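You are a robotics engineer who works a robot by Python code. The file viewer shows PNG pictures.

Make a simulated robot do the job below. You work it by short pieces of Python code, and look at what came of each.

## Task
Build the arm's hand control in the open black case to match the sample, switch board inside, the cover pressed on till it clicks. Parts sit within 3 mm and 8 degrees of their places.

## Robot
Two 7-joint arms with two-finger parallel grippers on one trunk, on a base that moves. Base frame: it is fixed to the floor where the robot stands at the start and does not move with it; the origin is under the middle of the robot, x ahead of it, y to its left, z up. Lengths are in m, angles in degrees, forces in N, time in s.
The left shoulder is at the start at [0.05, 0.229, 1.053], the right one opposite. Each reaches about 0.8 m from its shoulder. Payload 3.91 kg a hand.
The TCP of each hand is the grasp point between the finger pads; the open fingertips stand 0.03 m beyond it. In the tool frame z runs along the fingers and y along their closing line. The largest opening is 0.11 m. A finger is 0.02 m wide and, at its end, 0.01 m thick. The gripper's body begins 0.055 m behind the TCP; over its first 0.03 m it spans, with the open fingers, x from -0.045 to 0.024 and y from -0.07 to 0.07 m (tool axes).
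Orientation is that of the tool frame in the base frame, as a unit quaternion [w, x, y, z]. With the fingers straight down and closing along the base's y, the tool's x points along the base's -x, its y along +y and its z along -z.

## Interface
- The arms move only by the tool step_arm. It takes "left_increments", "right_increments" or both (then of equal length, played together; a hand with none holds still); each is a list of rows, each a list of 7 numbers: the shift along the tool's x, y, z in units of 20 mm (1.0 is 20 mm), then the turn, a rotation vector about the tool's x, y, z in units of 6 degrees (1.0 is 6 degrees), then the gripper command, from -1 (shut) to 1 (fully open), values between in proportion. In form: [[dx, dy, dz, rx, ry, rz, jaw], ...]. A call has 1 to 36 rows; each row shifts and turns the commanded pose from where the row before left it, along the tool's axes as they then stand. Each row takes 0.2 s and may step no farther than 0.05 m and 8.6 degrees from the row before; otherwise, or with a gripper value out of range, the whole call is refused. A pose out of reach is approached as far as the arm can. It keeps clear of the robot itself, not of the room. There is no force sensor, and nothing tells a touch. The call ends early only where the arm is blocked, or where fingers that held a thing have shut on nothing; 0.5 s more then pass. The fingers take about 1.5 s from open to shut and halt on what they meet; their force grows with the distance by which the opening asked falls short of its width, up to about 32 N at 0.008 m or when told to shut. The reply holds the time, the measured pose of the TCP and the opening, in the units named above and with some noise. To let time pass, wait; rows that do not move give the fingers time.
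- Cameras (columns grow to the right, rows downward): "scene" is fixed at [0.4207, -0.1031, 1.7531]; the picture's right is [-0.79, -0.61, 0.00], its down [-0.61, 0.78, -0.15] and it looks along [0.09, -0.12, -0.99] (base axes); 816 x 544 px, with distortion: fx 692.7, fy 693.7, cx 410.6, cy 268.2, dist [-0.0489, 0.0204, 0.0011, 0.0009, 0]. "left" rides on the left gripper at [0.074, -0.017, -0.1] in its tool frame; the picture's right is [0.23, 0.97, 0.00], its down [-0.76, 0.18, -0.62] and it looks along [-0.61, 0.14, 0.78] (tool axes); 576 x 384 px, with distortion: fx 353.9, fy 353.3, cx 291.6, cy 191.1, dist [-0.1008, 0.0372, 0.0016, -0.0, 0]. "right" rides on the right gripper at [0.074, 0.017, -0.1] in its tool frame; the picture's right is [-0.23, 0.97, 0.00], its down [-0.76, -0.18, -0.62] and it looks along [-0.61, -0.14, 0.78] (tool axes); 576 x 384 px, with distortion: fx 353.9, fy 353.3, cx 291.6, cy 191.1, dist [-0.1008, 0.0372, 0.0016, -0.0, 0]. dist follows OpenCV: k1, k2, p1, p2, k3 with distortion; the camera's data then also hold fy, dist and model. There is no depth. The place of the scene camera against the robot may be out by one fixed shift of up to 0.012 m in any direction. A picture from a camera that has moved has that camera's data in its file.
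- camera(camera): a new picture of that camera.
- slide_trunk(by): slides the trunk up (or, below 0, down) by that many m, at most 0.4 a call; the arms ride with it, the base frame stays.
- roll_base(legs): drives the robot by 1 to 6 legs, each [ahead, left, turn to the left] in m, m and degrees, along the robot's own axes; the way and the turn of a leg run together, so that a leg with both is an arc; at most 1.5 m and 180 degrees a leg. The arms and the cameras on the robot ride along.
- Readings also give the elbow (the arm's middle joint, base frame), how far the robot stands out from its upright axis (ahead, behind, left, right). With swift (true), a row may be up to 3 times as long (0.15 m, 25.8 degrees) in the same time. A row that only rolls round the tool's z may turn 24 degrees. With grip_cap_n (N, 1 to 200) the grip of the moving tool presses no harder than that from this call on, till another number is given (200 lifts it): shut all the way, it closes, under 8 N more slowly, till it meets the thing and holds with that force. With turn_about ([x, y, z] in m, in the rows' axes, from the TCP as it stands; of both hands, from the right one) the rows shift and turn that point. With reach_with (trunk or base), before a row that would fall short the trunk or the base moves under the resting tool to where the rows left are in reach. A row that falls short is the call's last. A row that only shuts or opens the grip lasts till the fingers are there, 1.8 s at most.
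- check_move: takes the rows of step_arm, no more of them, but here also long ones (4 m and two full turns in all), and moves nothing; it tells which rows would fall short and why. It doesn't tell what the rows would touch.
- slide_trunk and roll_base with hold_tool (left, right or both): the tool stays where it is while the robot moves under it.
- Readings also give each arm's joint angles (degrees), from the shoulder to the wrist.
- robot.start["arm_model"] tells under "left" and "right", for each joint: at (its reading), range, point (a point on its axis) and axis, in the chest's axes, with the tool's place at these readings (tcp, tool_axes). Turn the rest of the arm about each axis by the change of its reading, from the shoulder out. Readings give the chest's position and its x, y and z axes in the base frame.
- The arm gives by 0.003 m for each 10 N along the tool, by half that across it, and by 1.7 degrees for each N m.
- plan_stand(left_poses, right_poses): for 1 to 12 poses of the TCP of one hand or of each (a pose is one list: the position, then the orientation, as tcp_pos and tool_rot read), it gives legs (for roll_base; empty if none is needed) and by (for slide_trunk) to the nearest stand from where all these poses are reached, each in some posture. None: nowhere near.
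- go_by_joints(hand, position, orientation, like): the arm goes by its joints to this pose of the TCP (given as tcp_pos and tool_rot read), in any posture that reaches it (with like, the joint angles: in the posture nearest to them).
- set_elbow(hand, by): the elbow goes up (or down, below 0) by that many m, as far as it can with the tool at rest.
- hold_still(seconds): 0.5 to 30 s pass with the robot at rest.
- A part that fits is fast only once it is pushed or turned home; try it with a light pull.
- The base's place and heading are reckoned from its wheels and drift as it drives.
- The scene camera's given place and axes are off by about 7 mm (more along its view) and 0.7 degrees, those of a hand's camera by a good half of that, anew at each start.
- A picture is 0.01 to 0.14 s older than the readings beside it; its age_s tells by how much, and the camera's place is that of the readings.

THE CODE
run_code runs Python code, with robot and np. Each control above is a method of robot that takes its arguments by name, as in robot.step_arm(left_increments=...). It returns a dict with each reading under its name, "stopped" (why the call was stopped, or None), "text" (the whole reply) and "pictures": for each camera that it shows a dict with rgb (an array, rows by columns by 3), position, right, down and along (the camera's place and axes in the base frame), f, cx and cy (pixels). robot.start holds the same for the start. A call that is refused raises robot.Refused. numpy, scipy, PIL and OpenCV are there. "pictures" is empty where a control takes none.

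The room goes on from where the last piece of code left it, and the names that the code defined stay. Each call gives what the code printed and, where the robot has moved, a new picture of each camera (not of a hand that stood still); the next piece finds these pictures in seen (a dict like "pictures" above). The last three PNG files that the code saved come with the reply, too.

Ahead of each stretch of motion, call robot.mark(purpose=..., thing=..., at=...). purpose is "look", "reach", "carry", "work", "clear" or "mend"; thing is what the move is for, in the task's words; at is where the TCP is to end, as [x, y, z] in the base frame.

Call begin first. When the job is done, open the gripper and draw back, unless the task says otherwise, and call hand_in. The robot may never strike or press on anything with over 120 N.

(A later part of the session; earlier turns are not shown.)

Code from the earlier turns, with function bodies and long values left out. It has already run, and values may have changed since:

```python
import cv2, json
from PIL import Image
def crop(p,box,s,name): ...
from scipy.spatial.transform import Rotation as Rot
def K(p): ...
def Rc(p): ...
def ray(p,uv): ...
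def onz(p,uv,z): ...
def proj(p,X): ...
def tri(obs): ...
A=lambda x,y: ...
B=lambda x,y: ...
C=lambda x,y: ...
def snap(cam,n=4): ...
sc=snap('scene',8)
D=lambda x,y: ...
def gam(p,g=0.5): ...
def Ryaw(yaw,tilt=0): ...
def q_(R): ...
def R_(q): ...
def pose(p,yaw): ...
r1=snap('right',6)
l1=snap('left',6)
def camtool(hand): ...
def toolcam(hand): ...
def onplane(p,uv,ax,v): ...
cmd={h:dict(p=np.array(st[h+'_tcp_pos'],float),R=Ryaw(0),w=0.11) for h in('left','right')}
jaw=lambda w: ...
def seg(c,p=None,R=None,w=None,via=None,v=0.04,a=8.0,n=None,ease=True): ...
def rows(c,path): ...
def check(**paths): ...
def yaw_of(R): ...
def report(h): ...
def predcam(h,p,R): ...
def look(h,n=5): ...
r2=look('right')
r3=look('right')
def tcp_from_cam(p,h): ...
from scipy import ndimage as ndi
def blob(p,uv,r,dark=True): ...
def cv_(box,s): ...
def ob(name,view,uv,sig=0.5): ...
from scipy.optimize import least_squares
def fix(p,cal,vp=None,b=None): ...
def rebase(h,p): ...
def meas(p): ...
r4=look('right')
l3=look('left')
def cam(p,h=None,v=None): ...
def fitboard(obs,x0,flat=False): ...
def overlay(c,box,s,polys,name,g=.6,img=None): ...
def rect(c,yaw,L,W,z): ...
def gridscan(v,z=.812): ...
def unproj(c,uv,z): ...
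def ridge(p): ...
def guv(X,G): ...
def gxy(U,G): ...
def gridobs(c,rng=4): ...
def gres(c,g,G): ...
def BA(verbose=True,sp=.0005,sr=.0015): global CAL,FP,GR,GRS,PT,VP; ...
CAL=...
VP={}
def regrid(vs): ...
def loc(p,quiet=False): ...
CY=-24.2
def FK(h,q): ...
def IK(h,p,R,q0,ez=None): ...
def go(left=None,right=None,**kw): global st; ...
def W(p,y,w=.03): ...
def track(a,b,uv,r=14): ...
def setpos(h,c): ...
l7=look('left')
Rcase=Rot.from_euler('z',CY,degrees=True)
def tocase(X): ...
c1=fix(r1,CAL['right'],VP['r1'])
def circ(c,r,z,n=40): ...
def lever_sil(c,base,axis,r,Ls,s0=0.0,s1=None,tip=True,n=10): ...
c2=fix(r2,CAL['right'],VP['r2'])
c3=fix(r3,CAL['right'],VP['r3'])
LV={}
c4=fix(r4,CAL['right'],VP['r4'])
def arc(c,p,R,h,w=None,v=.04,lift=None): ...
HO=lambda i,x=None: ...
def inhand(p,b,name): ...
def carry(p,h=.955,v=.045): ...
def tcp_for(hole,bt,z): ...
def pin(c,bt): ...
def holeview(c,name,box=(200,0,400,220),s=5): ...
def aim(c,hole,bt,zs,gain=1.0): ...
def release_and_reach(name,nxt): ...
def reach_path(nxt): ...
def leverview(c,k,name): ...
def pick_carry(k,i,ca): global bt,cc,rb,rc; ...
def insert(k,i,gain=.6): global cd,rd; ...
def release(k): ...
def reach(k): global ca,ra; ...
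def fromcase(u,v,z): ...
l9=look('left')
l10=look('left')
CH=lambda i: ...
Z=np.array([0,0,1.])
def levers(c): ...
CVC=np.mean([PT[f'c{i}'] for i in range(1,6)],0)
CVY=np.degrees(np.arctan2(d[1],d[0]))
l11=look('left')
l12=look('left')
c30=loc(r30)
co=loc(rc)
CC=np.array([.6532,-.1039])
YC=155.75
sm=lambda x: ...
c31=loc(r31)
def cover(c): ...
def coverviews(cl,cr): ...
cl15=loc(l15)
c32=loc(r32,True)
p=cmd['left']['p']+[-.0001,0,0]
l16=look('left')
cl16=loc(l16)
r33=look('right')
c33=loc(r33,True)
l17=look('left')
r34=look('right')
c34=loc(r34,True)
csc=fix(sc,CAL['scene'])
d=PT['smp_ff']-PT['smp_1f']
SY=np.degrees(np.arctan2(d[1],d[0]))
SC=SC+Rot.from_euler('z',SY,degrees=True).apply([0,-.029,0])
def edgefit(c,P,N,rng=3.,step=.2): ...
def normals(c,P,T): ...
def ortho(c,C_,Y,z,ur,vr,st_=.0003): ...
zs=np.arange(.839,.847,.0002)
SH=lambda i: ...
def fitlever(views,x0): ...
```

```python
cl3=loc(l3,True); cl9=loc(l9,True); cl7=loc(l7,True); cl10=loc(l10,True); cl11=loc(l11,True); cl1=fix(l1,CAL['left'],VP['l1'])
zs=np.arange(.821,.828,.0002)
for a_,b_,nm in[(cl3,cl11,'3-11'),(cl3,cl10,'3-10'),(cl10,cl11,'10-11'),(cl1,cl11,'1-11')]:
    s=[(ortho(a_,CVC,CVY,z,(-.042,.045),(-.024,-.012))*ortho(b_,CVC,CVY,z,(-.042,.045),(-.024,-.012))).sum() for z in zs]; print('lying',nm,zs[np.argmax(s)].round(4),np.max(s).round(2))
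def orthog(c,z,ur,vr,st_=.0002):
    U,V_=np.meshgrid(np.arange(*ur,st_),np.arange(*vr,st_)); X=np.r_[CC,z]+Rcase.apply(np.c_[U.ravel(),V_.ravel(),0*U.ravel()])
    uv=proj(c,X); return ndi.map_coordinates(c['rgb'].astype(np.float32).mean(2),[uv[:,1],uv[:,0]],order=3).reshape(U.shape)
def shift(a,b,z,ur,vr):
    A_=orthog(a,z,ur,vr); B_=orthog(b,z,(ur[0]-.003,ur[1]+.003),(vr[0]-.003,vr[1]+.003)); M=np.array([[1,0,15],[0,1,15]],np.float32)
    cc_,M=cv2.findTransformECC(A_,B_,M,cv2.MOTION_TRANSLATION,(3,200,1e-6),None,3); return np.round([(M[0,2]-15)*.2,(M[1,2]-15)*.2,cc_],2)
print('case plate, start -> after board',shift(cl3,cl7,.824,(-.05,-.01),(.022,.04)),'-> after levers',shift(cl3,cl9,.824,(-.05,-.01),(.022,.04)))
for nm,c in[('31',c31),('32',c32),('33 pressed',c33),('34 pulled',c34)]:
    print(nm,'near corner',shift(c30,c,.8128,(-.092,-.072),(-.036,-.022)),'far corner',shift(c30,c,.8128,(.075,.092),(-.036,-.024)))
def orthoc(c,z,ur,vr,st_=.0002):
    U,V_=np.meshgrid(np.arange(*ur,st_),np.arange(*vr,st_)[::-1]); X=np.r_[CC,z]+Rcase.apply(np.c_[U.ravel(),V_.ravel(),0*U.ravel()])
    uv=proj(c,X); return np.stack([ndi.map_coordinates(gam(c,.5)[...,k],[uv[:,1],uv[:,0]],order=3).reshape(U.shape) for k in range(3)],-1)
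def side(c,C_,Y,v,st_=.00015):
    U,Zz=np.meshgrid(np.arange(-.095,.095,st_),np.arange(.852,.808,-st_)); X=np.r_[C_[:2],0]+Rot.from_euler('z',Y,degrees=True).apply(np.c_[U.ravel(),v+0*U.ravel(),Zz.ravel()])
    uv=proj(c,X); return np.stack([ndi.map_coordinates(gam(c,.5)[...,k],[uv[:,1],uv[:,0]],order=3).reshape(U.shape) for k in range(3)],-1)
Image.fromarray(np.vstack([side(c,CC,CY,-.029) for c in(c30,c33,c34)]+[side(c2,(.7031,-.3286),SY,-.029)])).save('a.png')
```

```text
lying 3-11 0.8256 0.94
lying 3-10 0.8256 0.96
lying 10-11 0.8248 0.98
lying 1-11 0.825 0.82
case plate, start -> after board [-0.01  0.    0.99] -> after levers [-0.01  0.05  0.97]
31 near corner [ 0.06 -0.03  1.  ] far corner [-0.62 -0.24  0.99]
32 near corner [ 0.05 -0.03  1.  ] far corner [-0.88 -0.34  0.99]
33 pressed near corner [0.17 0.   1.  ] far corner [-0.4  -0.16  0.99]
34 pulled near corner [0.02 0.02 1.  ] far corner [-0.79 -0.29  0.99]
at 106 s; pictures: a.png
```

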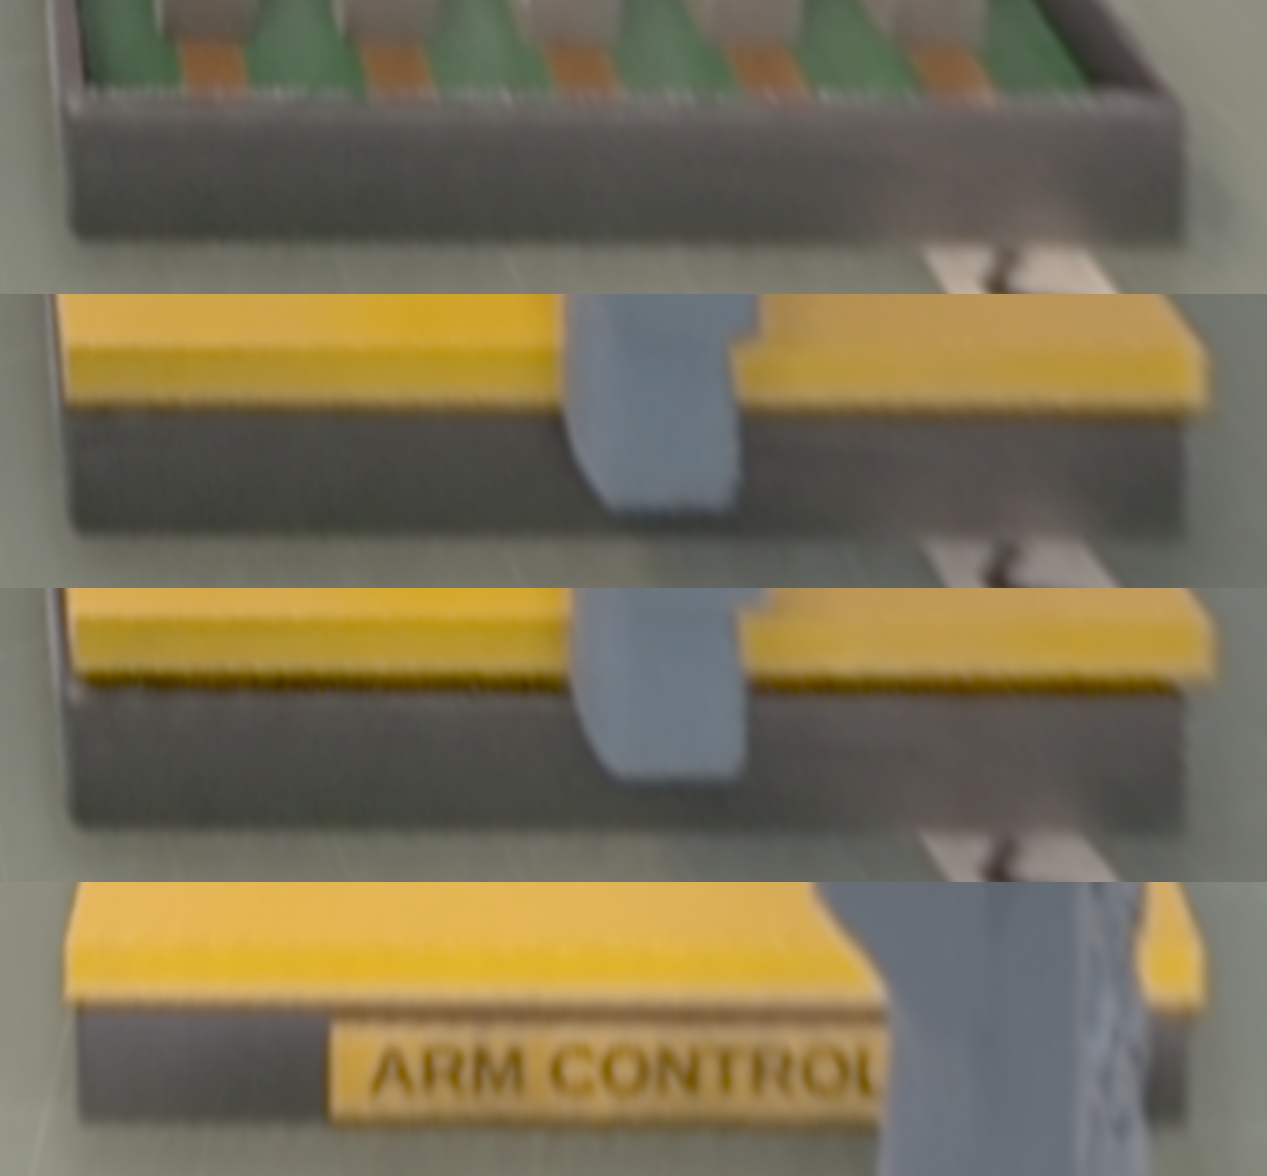

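```python
robot.mark(purpose="work",thing="cover",at=[.6526,-.1037,.863])
p=cmd['left']['p']+[-.0003,.0001,0]
go(left=[W((p[0],p[1],z),YC-.1,0) for z in(.873,.880,.883,.880,.874,.870)])
l18=look('left'); cl18=loc(l18); print('cover',cover(cl18))
p=p+np.r_[(CC+[-.0002,0]-cover(cl18)[:2])*.7,0]
go(left=[W((p[0],p[1],z),YC-.1,0) for z in(.867,.864,.861,.858)])
l19=look('left'); cl19=loc(l19); print('cover',cover(cl19),[track(l12,l19,u,13) for u in[(263,75),(238,200)]])
go(left=[W((p[0],p[1],z),YC-.1,0) for z in(.854,.850,.847)])
l20=look('left'); cl20=loc(l20); print('cover',cover(cl20),[track(l12,l20,u,13) for u in[(263,75),(238,200)]])
r35=look('right'); c35=loc(r35,True)
Image.fromarray(np.vstack([side(c,CC,CY,-.029) for c in(c33,c35)])).save('a.png')
```

```text
left pos [ 0.6521 -0.1025  0.8697] err mm [ 0.3  1.1 -0.3] rot err [ 0.11 -0.02 -0.  ] w 0.057 j [95.1, -2.8, -96.5, 64.9, -82.6, 86.1, 42.8]
t 107.5 stopped None chest [0.159, -0.0298, 1.052]
!! left joints allow a turn about the tool's z of: [210.0, -130.0]
loc left [ 0.6527 -0.1034  0.87  ] yaw 155.7 z [ 0.0013  0.002  -1.    ] vs cmd mm [ 0.9  0.1 -0. ] vp [ 1.1 -0.4 -0.3  2.1  1.  -0.9] n 93 res 0.14
cover [ 0.6533 -0.1036  0.8493]
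left pos [ 0.6498 -0.1035  0.8635] err mm [-1.8  0.3  5.5] rot err [ 0.02  0.11 -0.  ] w 0.057 j [94.5, -2.9, -96.9, 64.9, -83.0, 85.5, 42.8]
t 108.5 stopped None chest [0.1583, -0.0298, 1.0525]
!! left joints allow a turn about the tool's z of: [210.0, -130.0]
loc left [ 0.652  -0.1038  0.864 ] yaw 155.72 z [ 0.002   0.0003 -1.    ] vs cmd mm [ 0.4 -0.1  6. ] vp [ 2.  -0.8 -1.2  2.6  0.8 -2. ] n 87 res 0.17
cover [ 0.6527 -0.1041  0.8434] [array([-0.02,  0.03,  0.99]), array([0.01, 0.08, 0.99])]
left pos [ 0.6507 -0.1031  0.8641] err mm [-0.9  0.7 17.1] rot err [ 0.99  0.25 -0.  ] w 0.0574 j [94.5, -3.5, -97.3, 64.3, -83.4, 85.8, 42.9]
t 109.3 stopped None chest [0.1583, -0.0299, 1.0525]
!! left joints allow a turn about the tool's z of: [210.0, -130.0]
loc left [ 0.6518 -0.1043  0.8634] yaw 155.71 z [ 0.0109  0.0153 -0.9998] vs cmd mm [ 0.2 -0.5 16.4] vp [-0.1 -1.5 -1.4  1.4  0.7  0.5] n 88 res 0.14
cover [ 0.6526 -0.1042  0.8427] [array([-0.01, -0.16,  0.99]), array([ 0.05, -0.09,  0.99])]
at 109 s; pictures: scene, left, a.png
```

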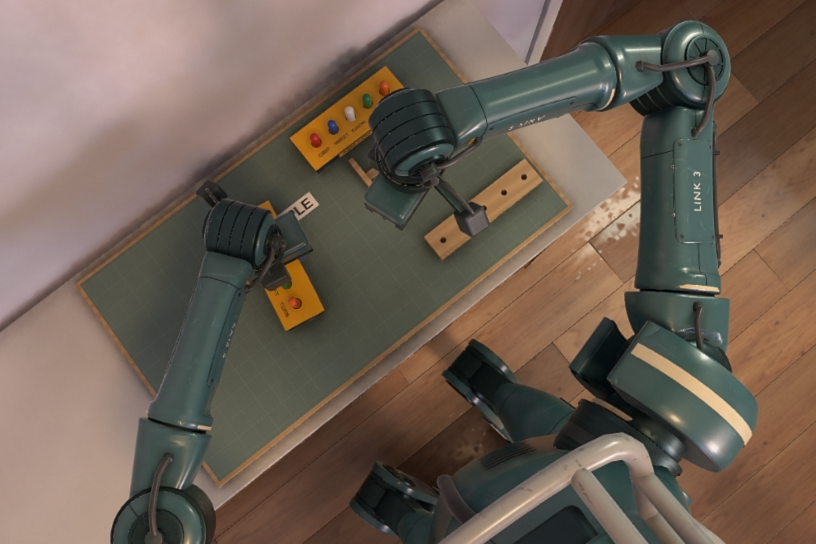

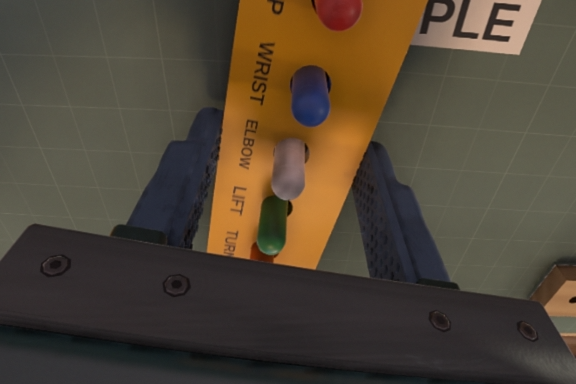

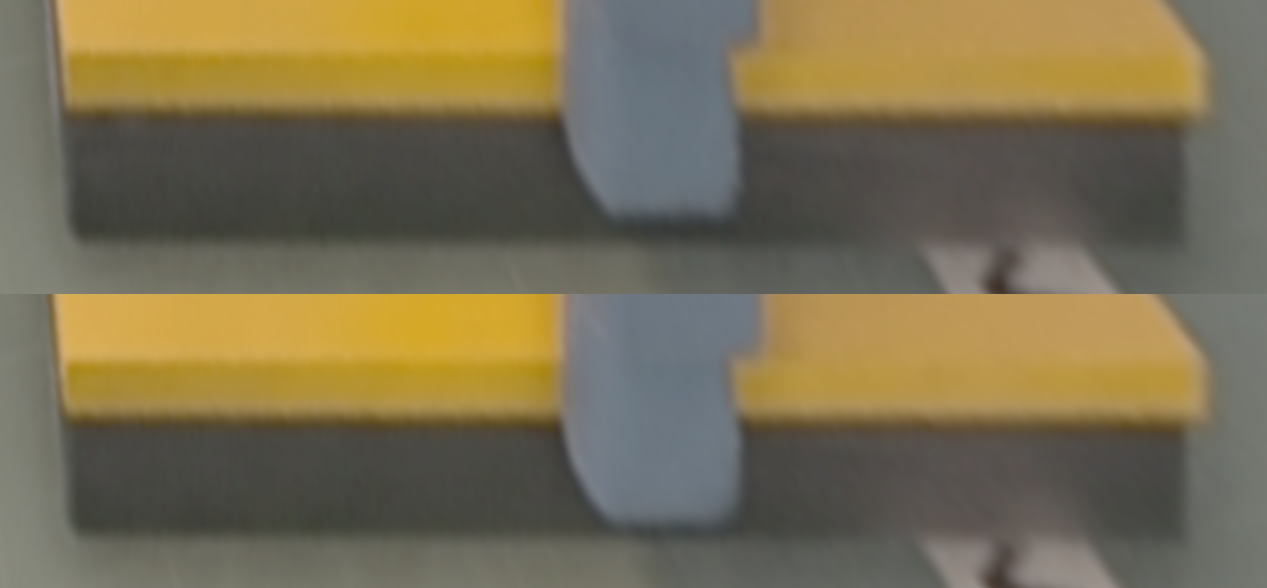

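```python
robot.mark(purpose="mend",thing="cover",at=[.6526,-.1037,.866])
p=cmd['left']['p']+[.0003,0,0]
go(left=[W((p[0],p[1],.855),YC-.1,0),W((p[0],p[1],.864),YC-.1,0),W((p[0],p[1],.864),YC-.1,.066),W((p[0],p[1],.8662),YC-.1,.066)])
l21=look('left'); cl21=loc(l21); r36=look('right'); c36=loc(r36,True)
def fitcover(views,x0):
    x=np.array(x0,float)
    T=lambda x:Rot.from_euler('ZYX',x[3:6],degrees=True)
    for it in range(3):
        ob_=[]
        for c,M,D_ in views:
            P=x[:3]+T(x).apply(M); ob_.append((c,M,edgefit(c,P,normals(c,P,T(x).apply(D_)),4 if it==0 else 2.5)))
        res=lambda y:np.concatenate([((proj(c,y[:3]+T(y).apply(M))-e[:,:2])*e[:,2:4]).sum(1)*(e[:,4]>8) for c,M,e in ob_]+[y[4:6]*.3])
        s=least_squares(res,x,x_scale=[.001]*3+[1]*3,loss='cauchy',f_scale=.4); x=s.x
    return x
def edges(spec):
    M=[];D_=[]
    for a,b,n in spec:
        M+=list(np.linspace(a,b,n)/1000); d=np.array(b,float)-a; D_+=[d/np.linalg.norm(d)]*n
    return np.array(M),np.array(D_)
EL=edges([((20,29,0),(62,29,0),10),((20,-29,0),(40,-29,0),8),((-55,29,0),(-40,29,0),4),((-60,-29,0),(-25,-29,0),8)])
ER=edges([((-82,-29,-8),(-15,-29,-8),12),((22,-29,-8),(80,-29,-8),10),((-85,-25,0),(-85,20,0),8),((85,-25,0),(85,15,0),8),((-45,29,0),(-18,29,0),8)])
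for nm,a_,b_ in[('press1',cl16,c33),('press2',cl20,c35),('released',cl21,c36)]:
    print(nm,fitcover([(a_,*EL),(b_,*ER)],[*CC,.843,CY,0,0]))
Image.fromarray(np.vstack([side(c,CC,CY,-.029) for c in(c33,c35,c36)])).save('a.png')
```

```text
left pos [ 0.6517 -0.103   0.8668] err mm [-0.2  0.8  0.6] rot err [-0.34  0.07 -0.11] w 0.0663 j [94.7, -2.8, -96.5, 64.7, -82.7, 85.7, 42.6]
t 110.6 stopped None chest [0.159, -0.0291, 1.0537]
!! left joints allow a turn about the tool's z of: [210.0, -130.0]
loc left [ 0.6531 -0.1042  0.8666] yaw 155.72 z [-0.0012 -0.0038 -1.    ] vs cmd mm [ 1.2 -0.4  0.4] vp [ 1.4  0.1 -0.2  0.6  2.6 -0.3] n 86 res 0.13
press1 [  0.6527  -0.1037   0.8443 -24.3311  -0.3054   0.6662]
press2 [  0.6522  -0.1041   0.8436 -24.2993  -0.3997   1.4428]
released [  0.6525  -0.1041   0.8442 -24.3256  -0.2774   0.4901]
at 111 s; pictures: scene, left, a.png
```

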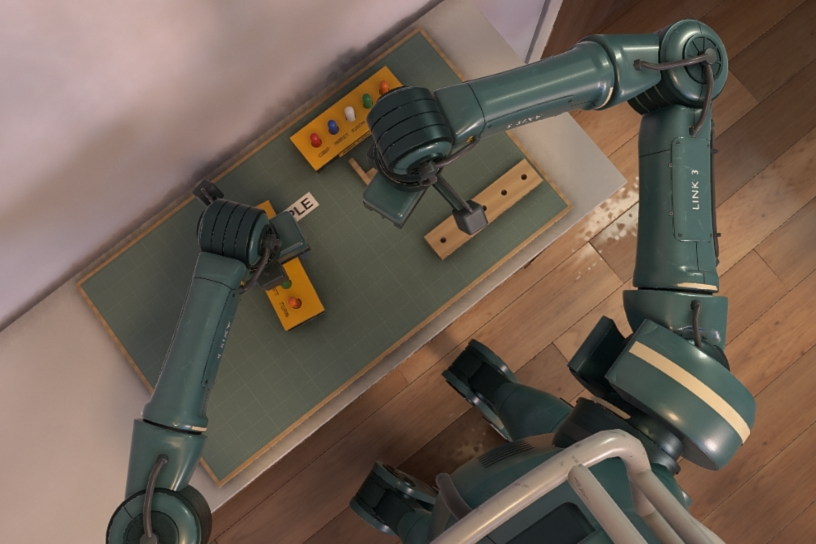

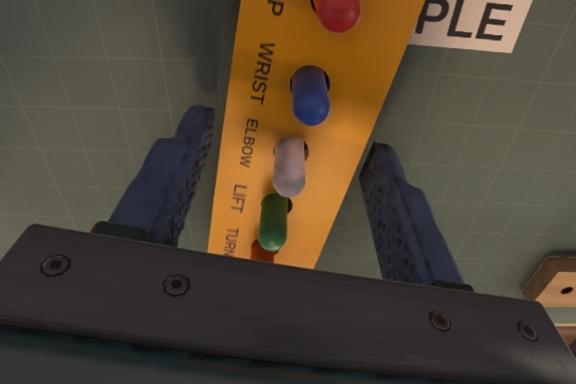

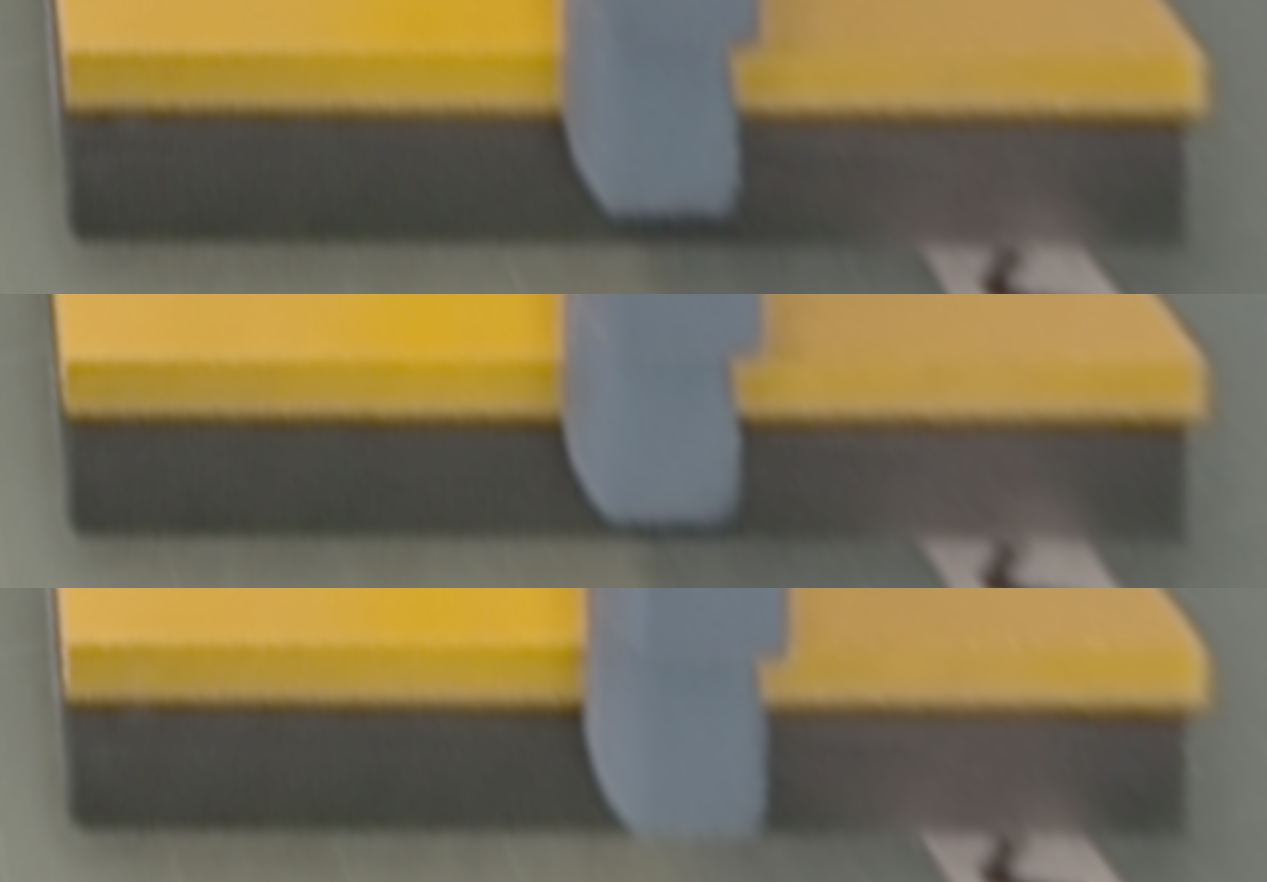

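```python
robot.mark(purpose="work",thing="cover",at=[.6529,-.1039,.871])
p=cmd['left']['p']+[.0001,.0002,0]; YP=YC-.1
go(left=[W((p[0],p[1],.872),YP,.066),W((p[0],p[1],.878),YP,.066),W((p[0],p[1],.878),YP,.032)]+[W((p[0],p[1],z),YP,.032) for z in(.875,.872,.869,.867)])
def state(nm):
    global la,cla,ra_,cra
    la=look('left'); cla=loc(la); ra_=look('right'); cra=loc(ra_,True)
    x=fitcover([(cla,*EL),(cra,*ER)],[*CC,.8435,CY,0,0]); print(nm,x); return x
x=state('step1'); c_s1=(cla,cra)
Image.fromarray(np.vstack([side(c,CC,CY,-.029) for c in(c36,cra)])).save('a.png')
```

```text
left pos [ 0.6518 -0.1029  0.8721] err mm [-0.2  0.7  5.1] rot err [ 0.05  0.22 -0.11] w 0.0327 j [95.2, -2.9, -96.3, 64.6, -82.6, 86.2, 42.5]
t 113.0 stopped None chest [0.1585, -0.0289, 1.0539]
!! left joints allow a turn about the tool's z of: [210.0, -130.0]
loc left [ 0.6535 -0.1036  0.8722] yaw 155.77 z [ 0.0025 -0.0008 -1.    ] vs cmd mm [ 1.5 -0.   5.2] vp [ 0.1 -0.2 -0.2  0.7  2.1 -2.2] n 109 res 0.15
step1 [  0.6525  -0.1038   0.843  -24.3126  -0.2986   0.4972]
at 113 s; pictures: scene, left, a.png
```

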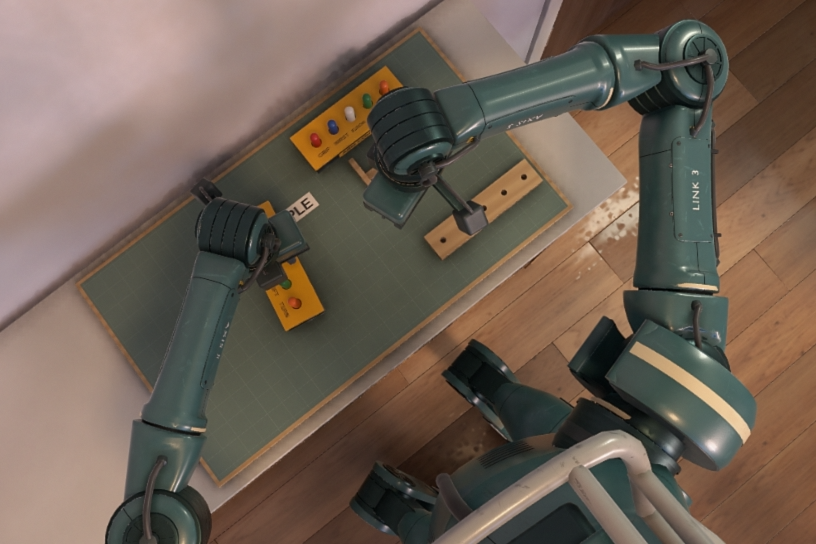

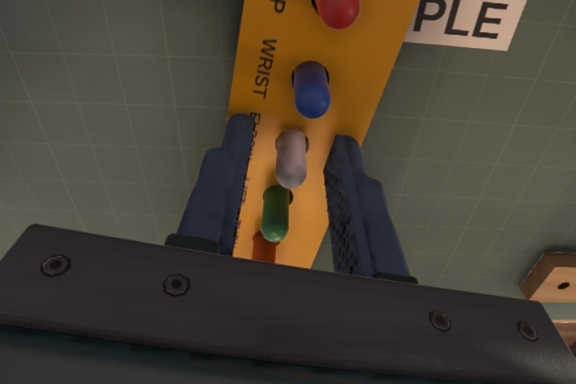

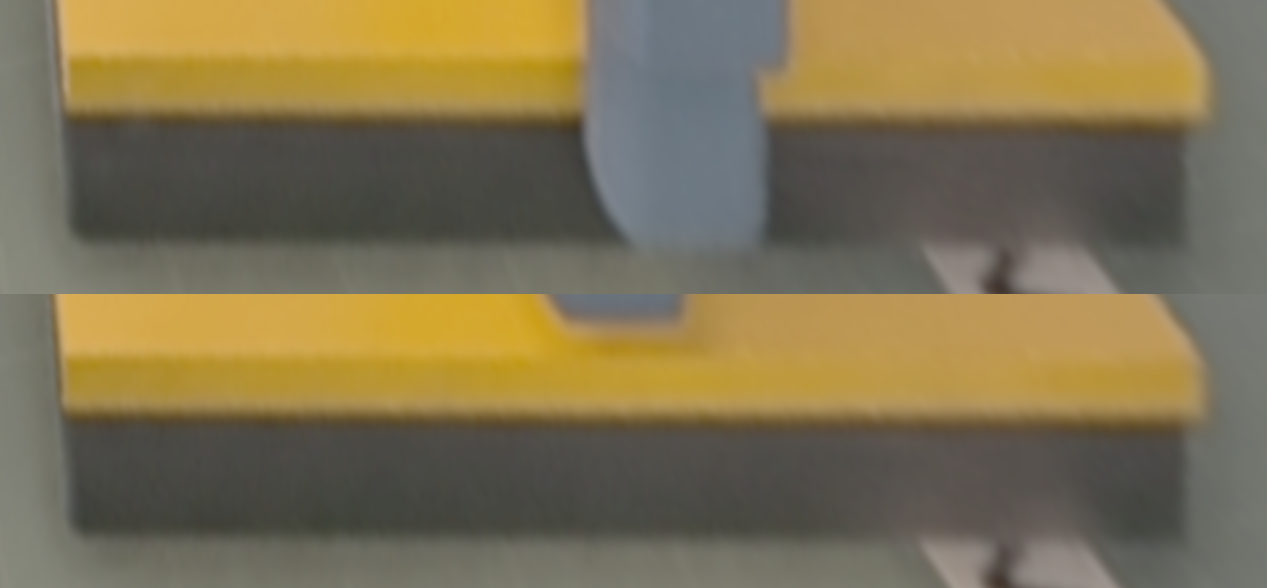

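```python
go(left=[W((p[0],p[1],z),YP,.032) for z in(.863,.860,.858)])
x=state('firm')
go(left=[W((p[0],p[1],z),YP,.032) for z in(.865,.872,.877)]+[W((p[0]-.0005,p[1],.877),YP,.068)])
x=state('released')
Image.fromarray(np.vstack([side(c,CC,CY,-.029) for c in(c36,c_s1[1],cra)])).save('a.png')
```

```text
left pos [ 0.6518 -0.1028  0.8721] err mm [-0.2  0.8 14.1] rot err [ 0.07  0.34 -0.11] w 0.0327 j [95.0, -2.9, -96.3, 64.4, -82.7, 86.1, 42.4]
t 113.8 stopped None chest [0.1573, -0.0294, 1.0523]
!! left joints allow a turn about the tool's z of: [210.0, -130.0]
loc left [ 0.6534 -0.1036  0.8722] yaw 155.77 z [ 0.005  -0.0018 -1.    ] vs cmd mm [ 1.5  0.  14.2] vp [ 1.2  0.  -0.7  2.1  1.  -0.3] n 108 res 0.13
firm [  0.6524  -0.1038   0.843  -24.3286  -0.2608   0.6058]
left pos [ 0.6516 -0.1022  0.8786] err mm [0.1 1.4 1.6] rot err [-0.  0. -0.] w 0.0685 j [95.7, -2.9, -95.9, 64.6, -82.2, 86.8, 42.6]
t 115.5 stopped None chest [0.1586, -0.0301, 1.0521]
!! left joints allow a turn about the tool's z of: [210.0, -130.0]
loc left [ 0.653  -0.1039  0.8773] yaw 155.73 z [-0.0004  0.0006 -1.    ] vs cmd mm [ 1.5 -0.3  0.3] vp [ 0.8  0.1 -0.8 -0.7  1.3  0.8] n 101 res 0.17
released [  0.6524  -0.1038   0.843  -24.3438  -0.2354   0.5491]
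at 116 s; pictures: scene, left, a.png
```

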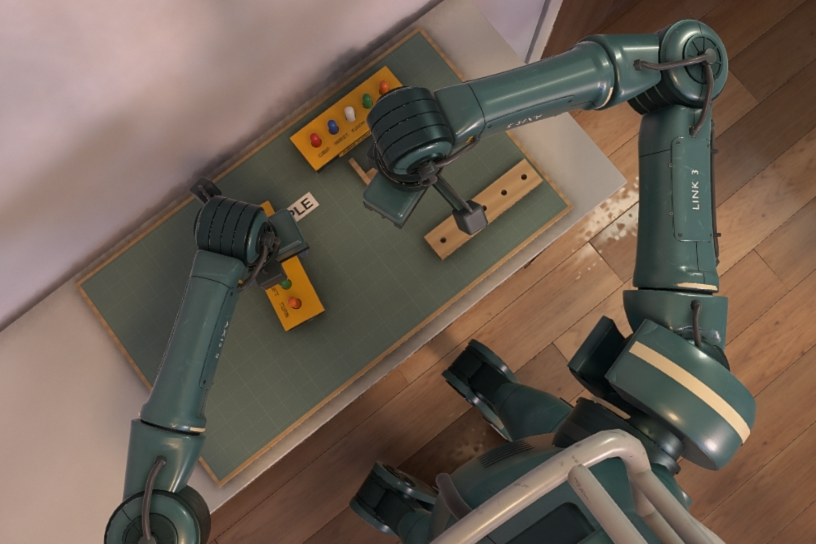

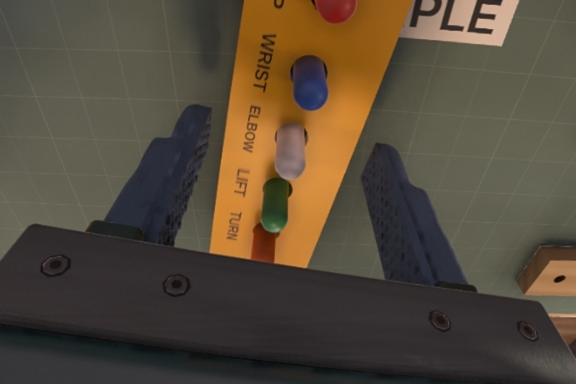

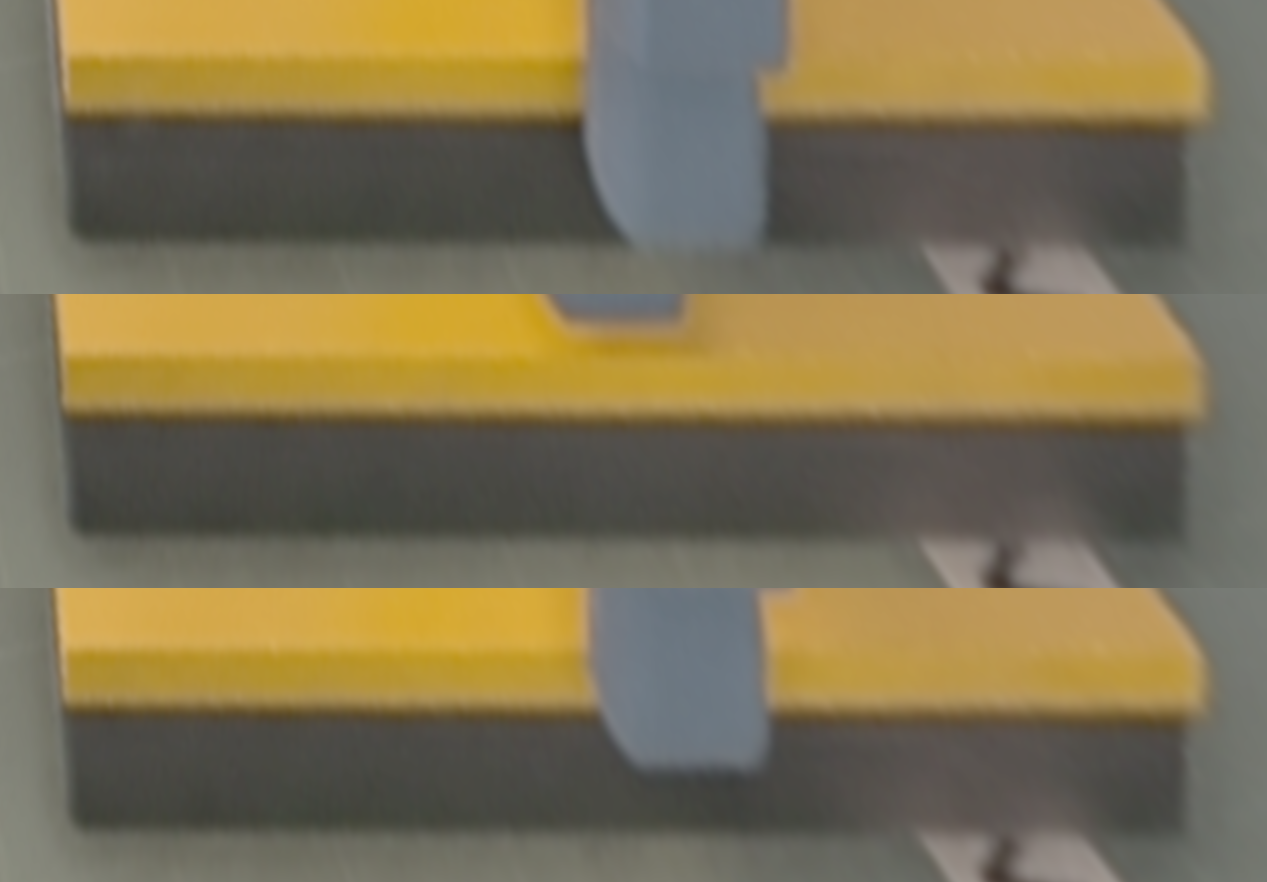

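```python
p=cmd['left']['p'].copy()
robot.mark(purpose="work",thing="cover",at=[.653,-.1039,.869])
go(left=[W((p[0],p[1],z),YP,.068) for z in(.872,.868,.8666)]+[W((p[0],p[1],.8666),YP,0)],grip_cap_n=6)
x=state('gripped'); lg,rg,crg=la,ra_,cra
go(left=[W((p[0],p[1],z),YP,0) for z in(.8677,.8688)])
x=state('pulled')
print('cover in hand',[track(lg,la,u,13) for u in[(263,73),(238,197)]])
print('lever tips in hand',[track(lg,la,u,9) for u in[(312,120),(290,192),(339,27)]])
print('case near corner',shift(crg,cra,.8128,(-.092,-.072),(-.036,-.022)),'far corner',shift(crg,cra,.8128,(.075,.092),(-.036,-.024)))
Image.fromarray(np.vstack([side(c,CC,CY,-.029) for c in(crg,cra)])).save('a.png')
```

```text
left pos [ 0.6512 -0.1038  0.8679] err mm [-0.3 -0.2  1.3] rot err [-0.02 -0.11 -0.  ] w 0.0579 j [94.7, -2.9, -96.6, 64.7, -82.8, 86.0, 42.7]
t 117.3 stopped None chest [0.1587, -0.03, 1.0521]
!! left joints allow a turn about the tool's z of: [210.0, -130.0]
loc left [ 0.6526 -0.1039  0.8666] yaw 155.74 z [-0.0006  0.002  -1.    ] vs cmd mm [ 1.1 -0.3  0. ] vp [ 0.1 -0.8 -1.4  2.6  0.4 -0.3] n 90 res 0.15
gripped [  0.6525  -0.1038   0.843  -24.3038  -0.2062   0.5909]
left pos [ 0.6511 -0.1038  0.868 ] err mm [-0.4 -0.2 -0.8] rot err [-0.02 -0.11 -0.  ] w 0.0579 j [94.8, -2.9, -96.6, 64.8, -82.8, 86.0, 42.7]
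t 117.9 stopped None chest [0.1589, -0.0301, 1.052]
!! left joints allow a turn about the tool's z of: [210.0, -130.0]
loc left [ 0.6526 -0.1039  0.8666] yaw 155.74 z [-0.0013  0.0022 -1.    ] vs cmd mm [ 1.1 -0.3 -2.2] vp [ 0.2 -0.9 -1.4  2.8  0.3 -0.2] n 91 res 0.15
pulled [  0.6524  -0.1038   0.843  -24.3265  -0.1788   0.5969]
cover in hand [array([-0.04,  0.02,  1.  ]), array([-0.01,  0.02,  1.  ])]
lever tips in hand [array([-0.31,  0.16,  1.  ]), array([0.06, 0.01, 1.  ]), array([-0.19,  0.15,  1.  ])]
case near corner [-0.05  0.02  1.  ] far corner [-0.01 -0.06  1.  ]
at 118 s; pictures: scene, left, a.png
```

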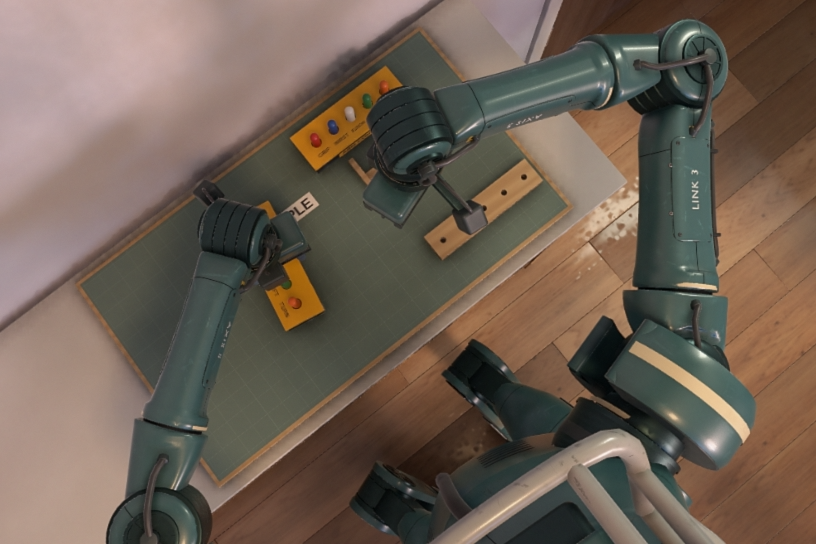

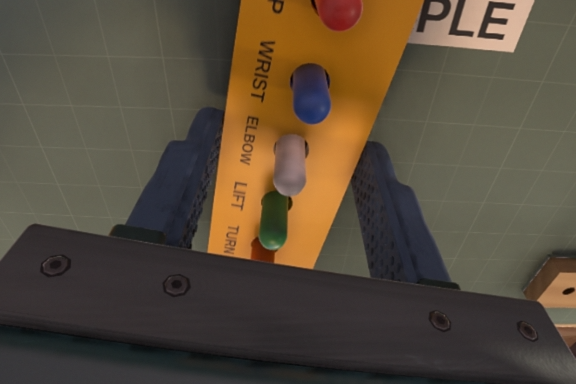

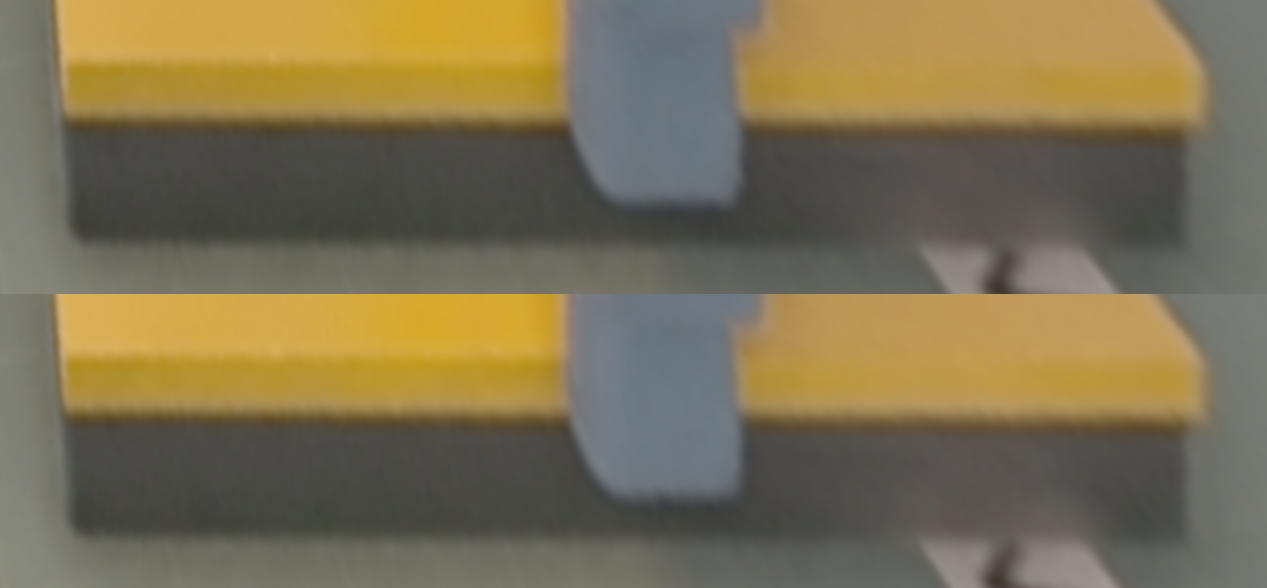

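```python
robot.mark(purpose="clear",thing="cover",at=[.63,.05,1.0])
go(left=[W((p[0],p[1],.8666),YP,0),W((p[0],p[1],.8666),YP,.074)],grip_cap_n=6)
PL=[W((p[0],p[1],z),YP,.11) for z in(.876,.893,.913)]
PL+=seg(PL[-1],(.66,.04,1.0),via=[(p[0],p[1],.97)])
PR=[dict(cmd['right'],w=.11) for _ in PL]
go(left=PL,right=PR)
lf=look('left'); clf=loc(lf); rf=look('right'); crf=loc(rf); scf=fix(snap('scene',8),CAL['scene'])
for i,k in zip(range(5,0,-1),['red','blue','white','green','orange']):
    x,e=fitlever([clf,crf,scf],np.r_[HO(i)[:2],.865]); print(k,(tocase(x[:3])-[30*(i-3),0,0]).round(1),e)
print('cover vs before',shift(cra,crf,.843,(-.09,-.07),(-.035,-.01)))
print('sample, rack, stand moved px',[track(sc,scf,u,10) for u in[(314,160),(434,250),(372,190)]])
crop(gam(scf,.8),(210,55,430,345),4,'a.png')
overlay(crf,(396,0,576,260),4,[rect(CC,CY,.17,.058,.843)],'b.png',.7)
```

```text
left pos [ 0.6515 -0.1032  0.8659] err mm [ 0.   0.4 -0.7] rot err [-0.02 -0.11 -0.  ] w 0.0742 j [94.8, -2.9, -96.5, 64.7, -82.7, 86.0, 42.7]
t 118.6 stopped None chest [0.1587, -0.0301, 1.0521]
!! left joints allow a turn about the tool's z of: [210.0, -130.0]
left pos [0.6595 0.0419 0.9993] err mm [-0.5  1.9 -0.7] rot err [-0.11  0.02  0.14] w 0.1099 j [106.4, 20.0, -89.1, 78.8, -76.0, 99.2, 35.6]
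right pos [ 0.5446 -0.2639  0.9945] err mm [-0.4  1.1 -0.5] rot err [-0.12  0.11  0.19] w 0.1099 j [101.2, 56.9, -77.6, 115.3, -74.4, 106.7, -123.3]
t 120.8 stopped None chest [0.1586, -0.03, 1.0521]
!! left joints allow a turn about the tool's z of: [200.0, -140.0]
!! right joints allow a turn about the tool's z of: [300.0, -50.0]
loc left [0.6596 0.0408 0.9999] yaw 155.67 z [ 0.0017 -0.0014 -1.    ] vs cmd mm [-0.4  0.8 -0.1] vp [ 0.3 -0.1 -0.4 -0.5  0.5  0.6] n 152 res 0.16
loc right [ 0.5449 -0.2649  0.9946] yaw 4.77 z [-0.0038  0.0022 -1.    ] vs cmd mm [-0.1  0.1 -0.4] vp [-2.  -0.1 -0.5 -0.9 -0.8 -0.6] n 150 res 0.19
red [  0.1  -0.4 864.4] 0.08
blue [  0.4  -0.3 865.1] 0.0
white [  0.6   0.3 865.4] 0.24
green [  0.6   0.3 864.5] 0.15
orange [  1.1   0.6 866. ] 0.38
cover vs before [ 0.06 -0.23  1.  ]
sample, rack, stand moved px [array([ 0.06, -0.15,  1.  ]), array([-0.36, -1.18,  0.8 ]), array([ 3.16, -4.09,  0.74])]
at 121 s; pictures: scene, right, left, a.png, b.png
```

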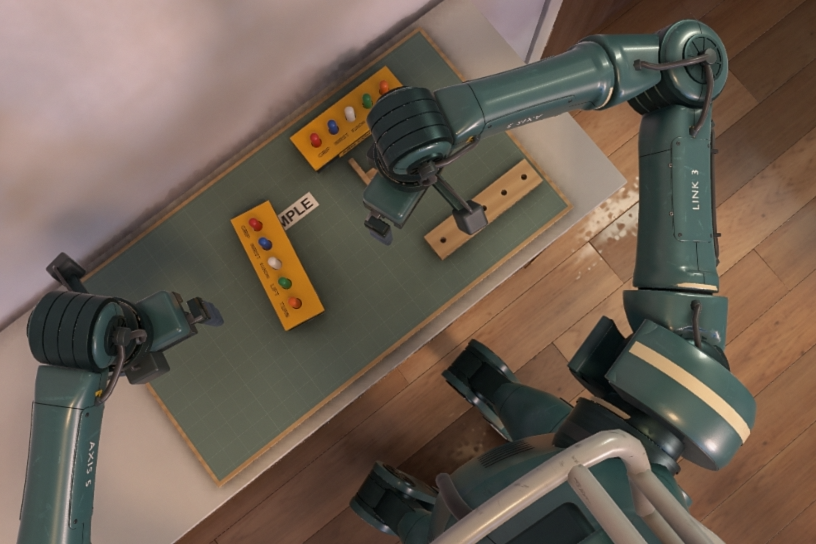

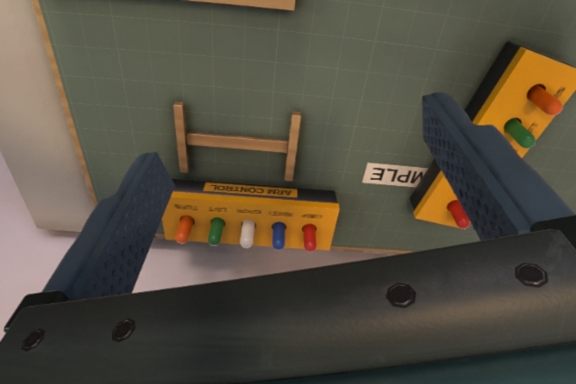

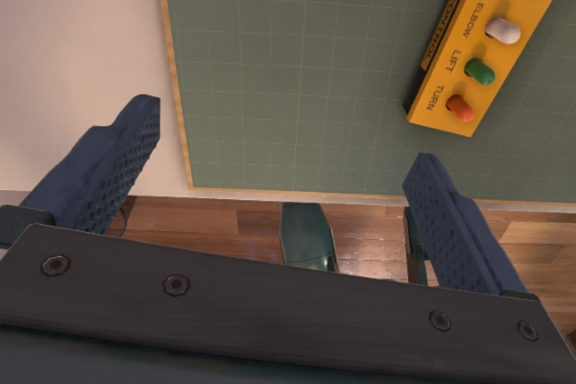

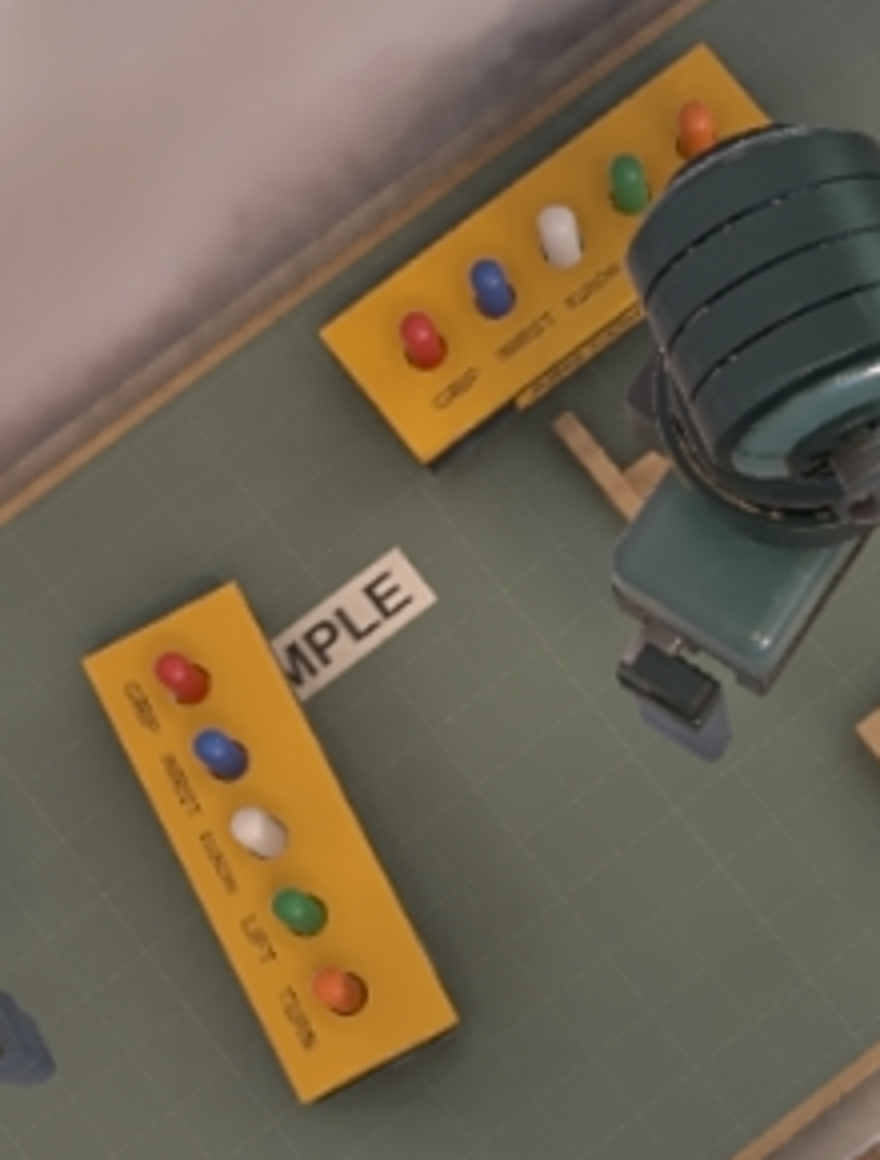

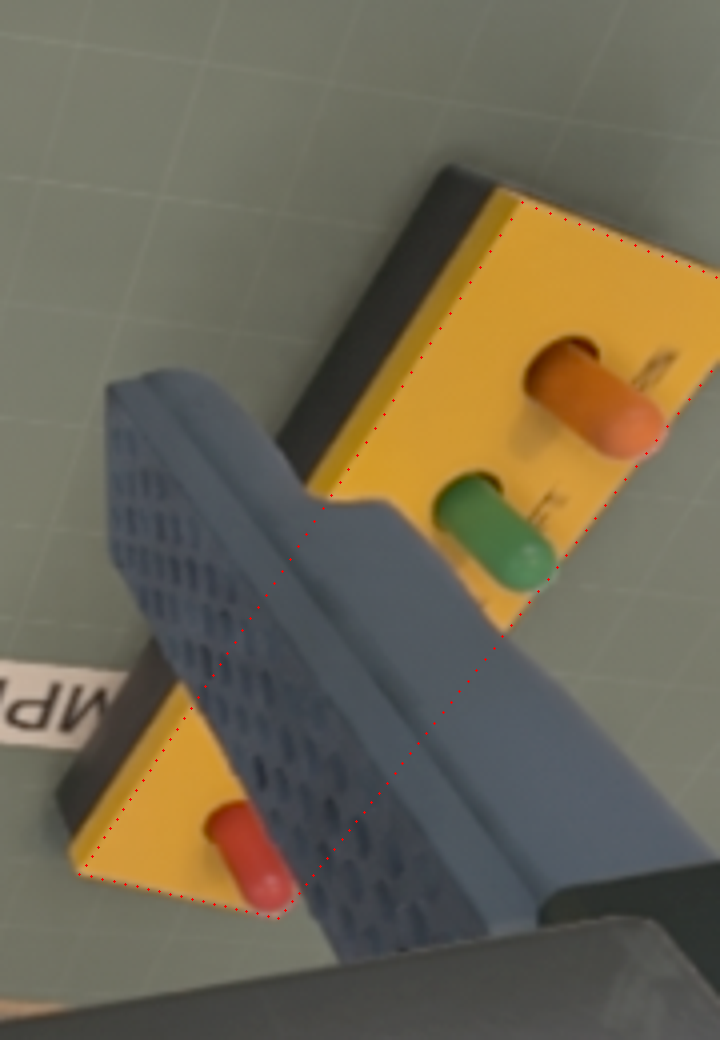

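Request:
hand_in()

```text
Handed in.
```

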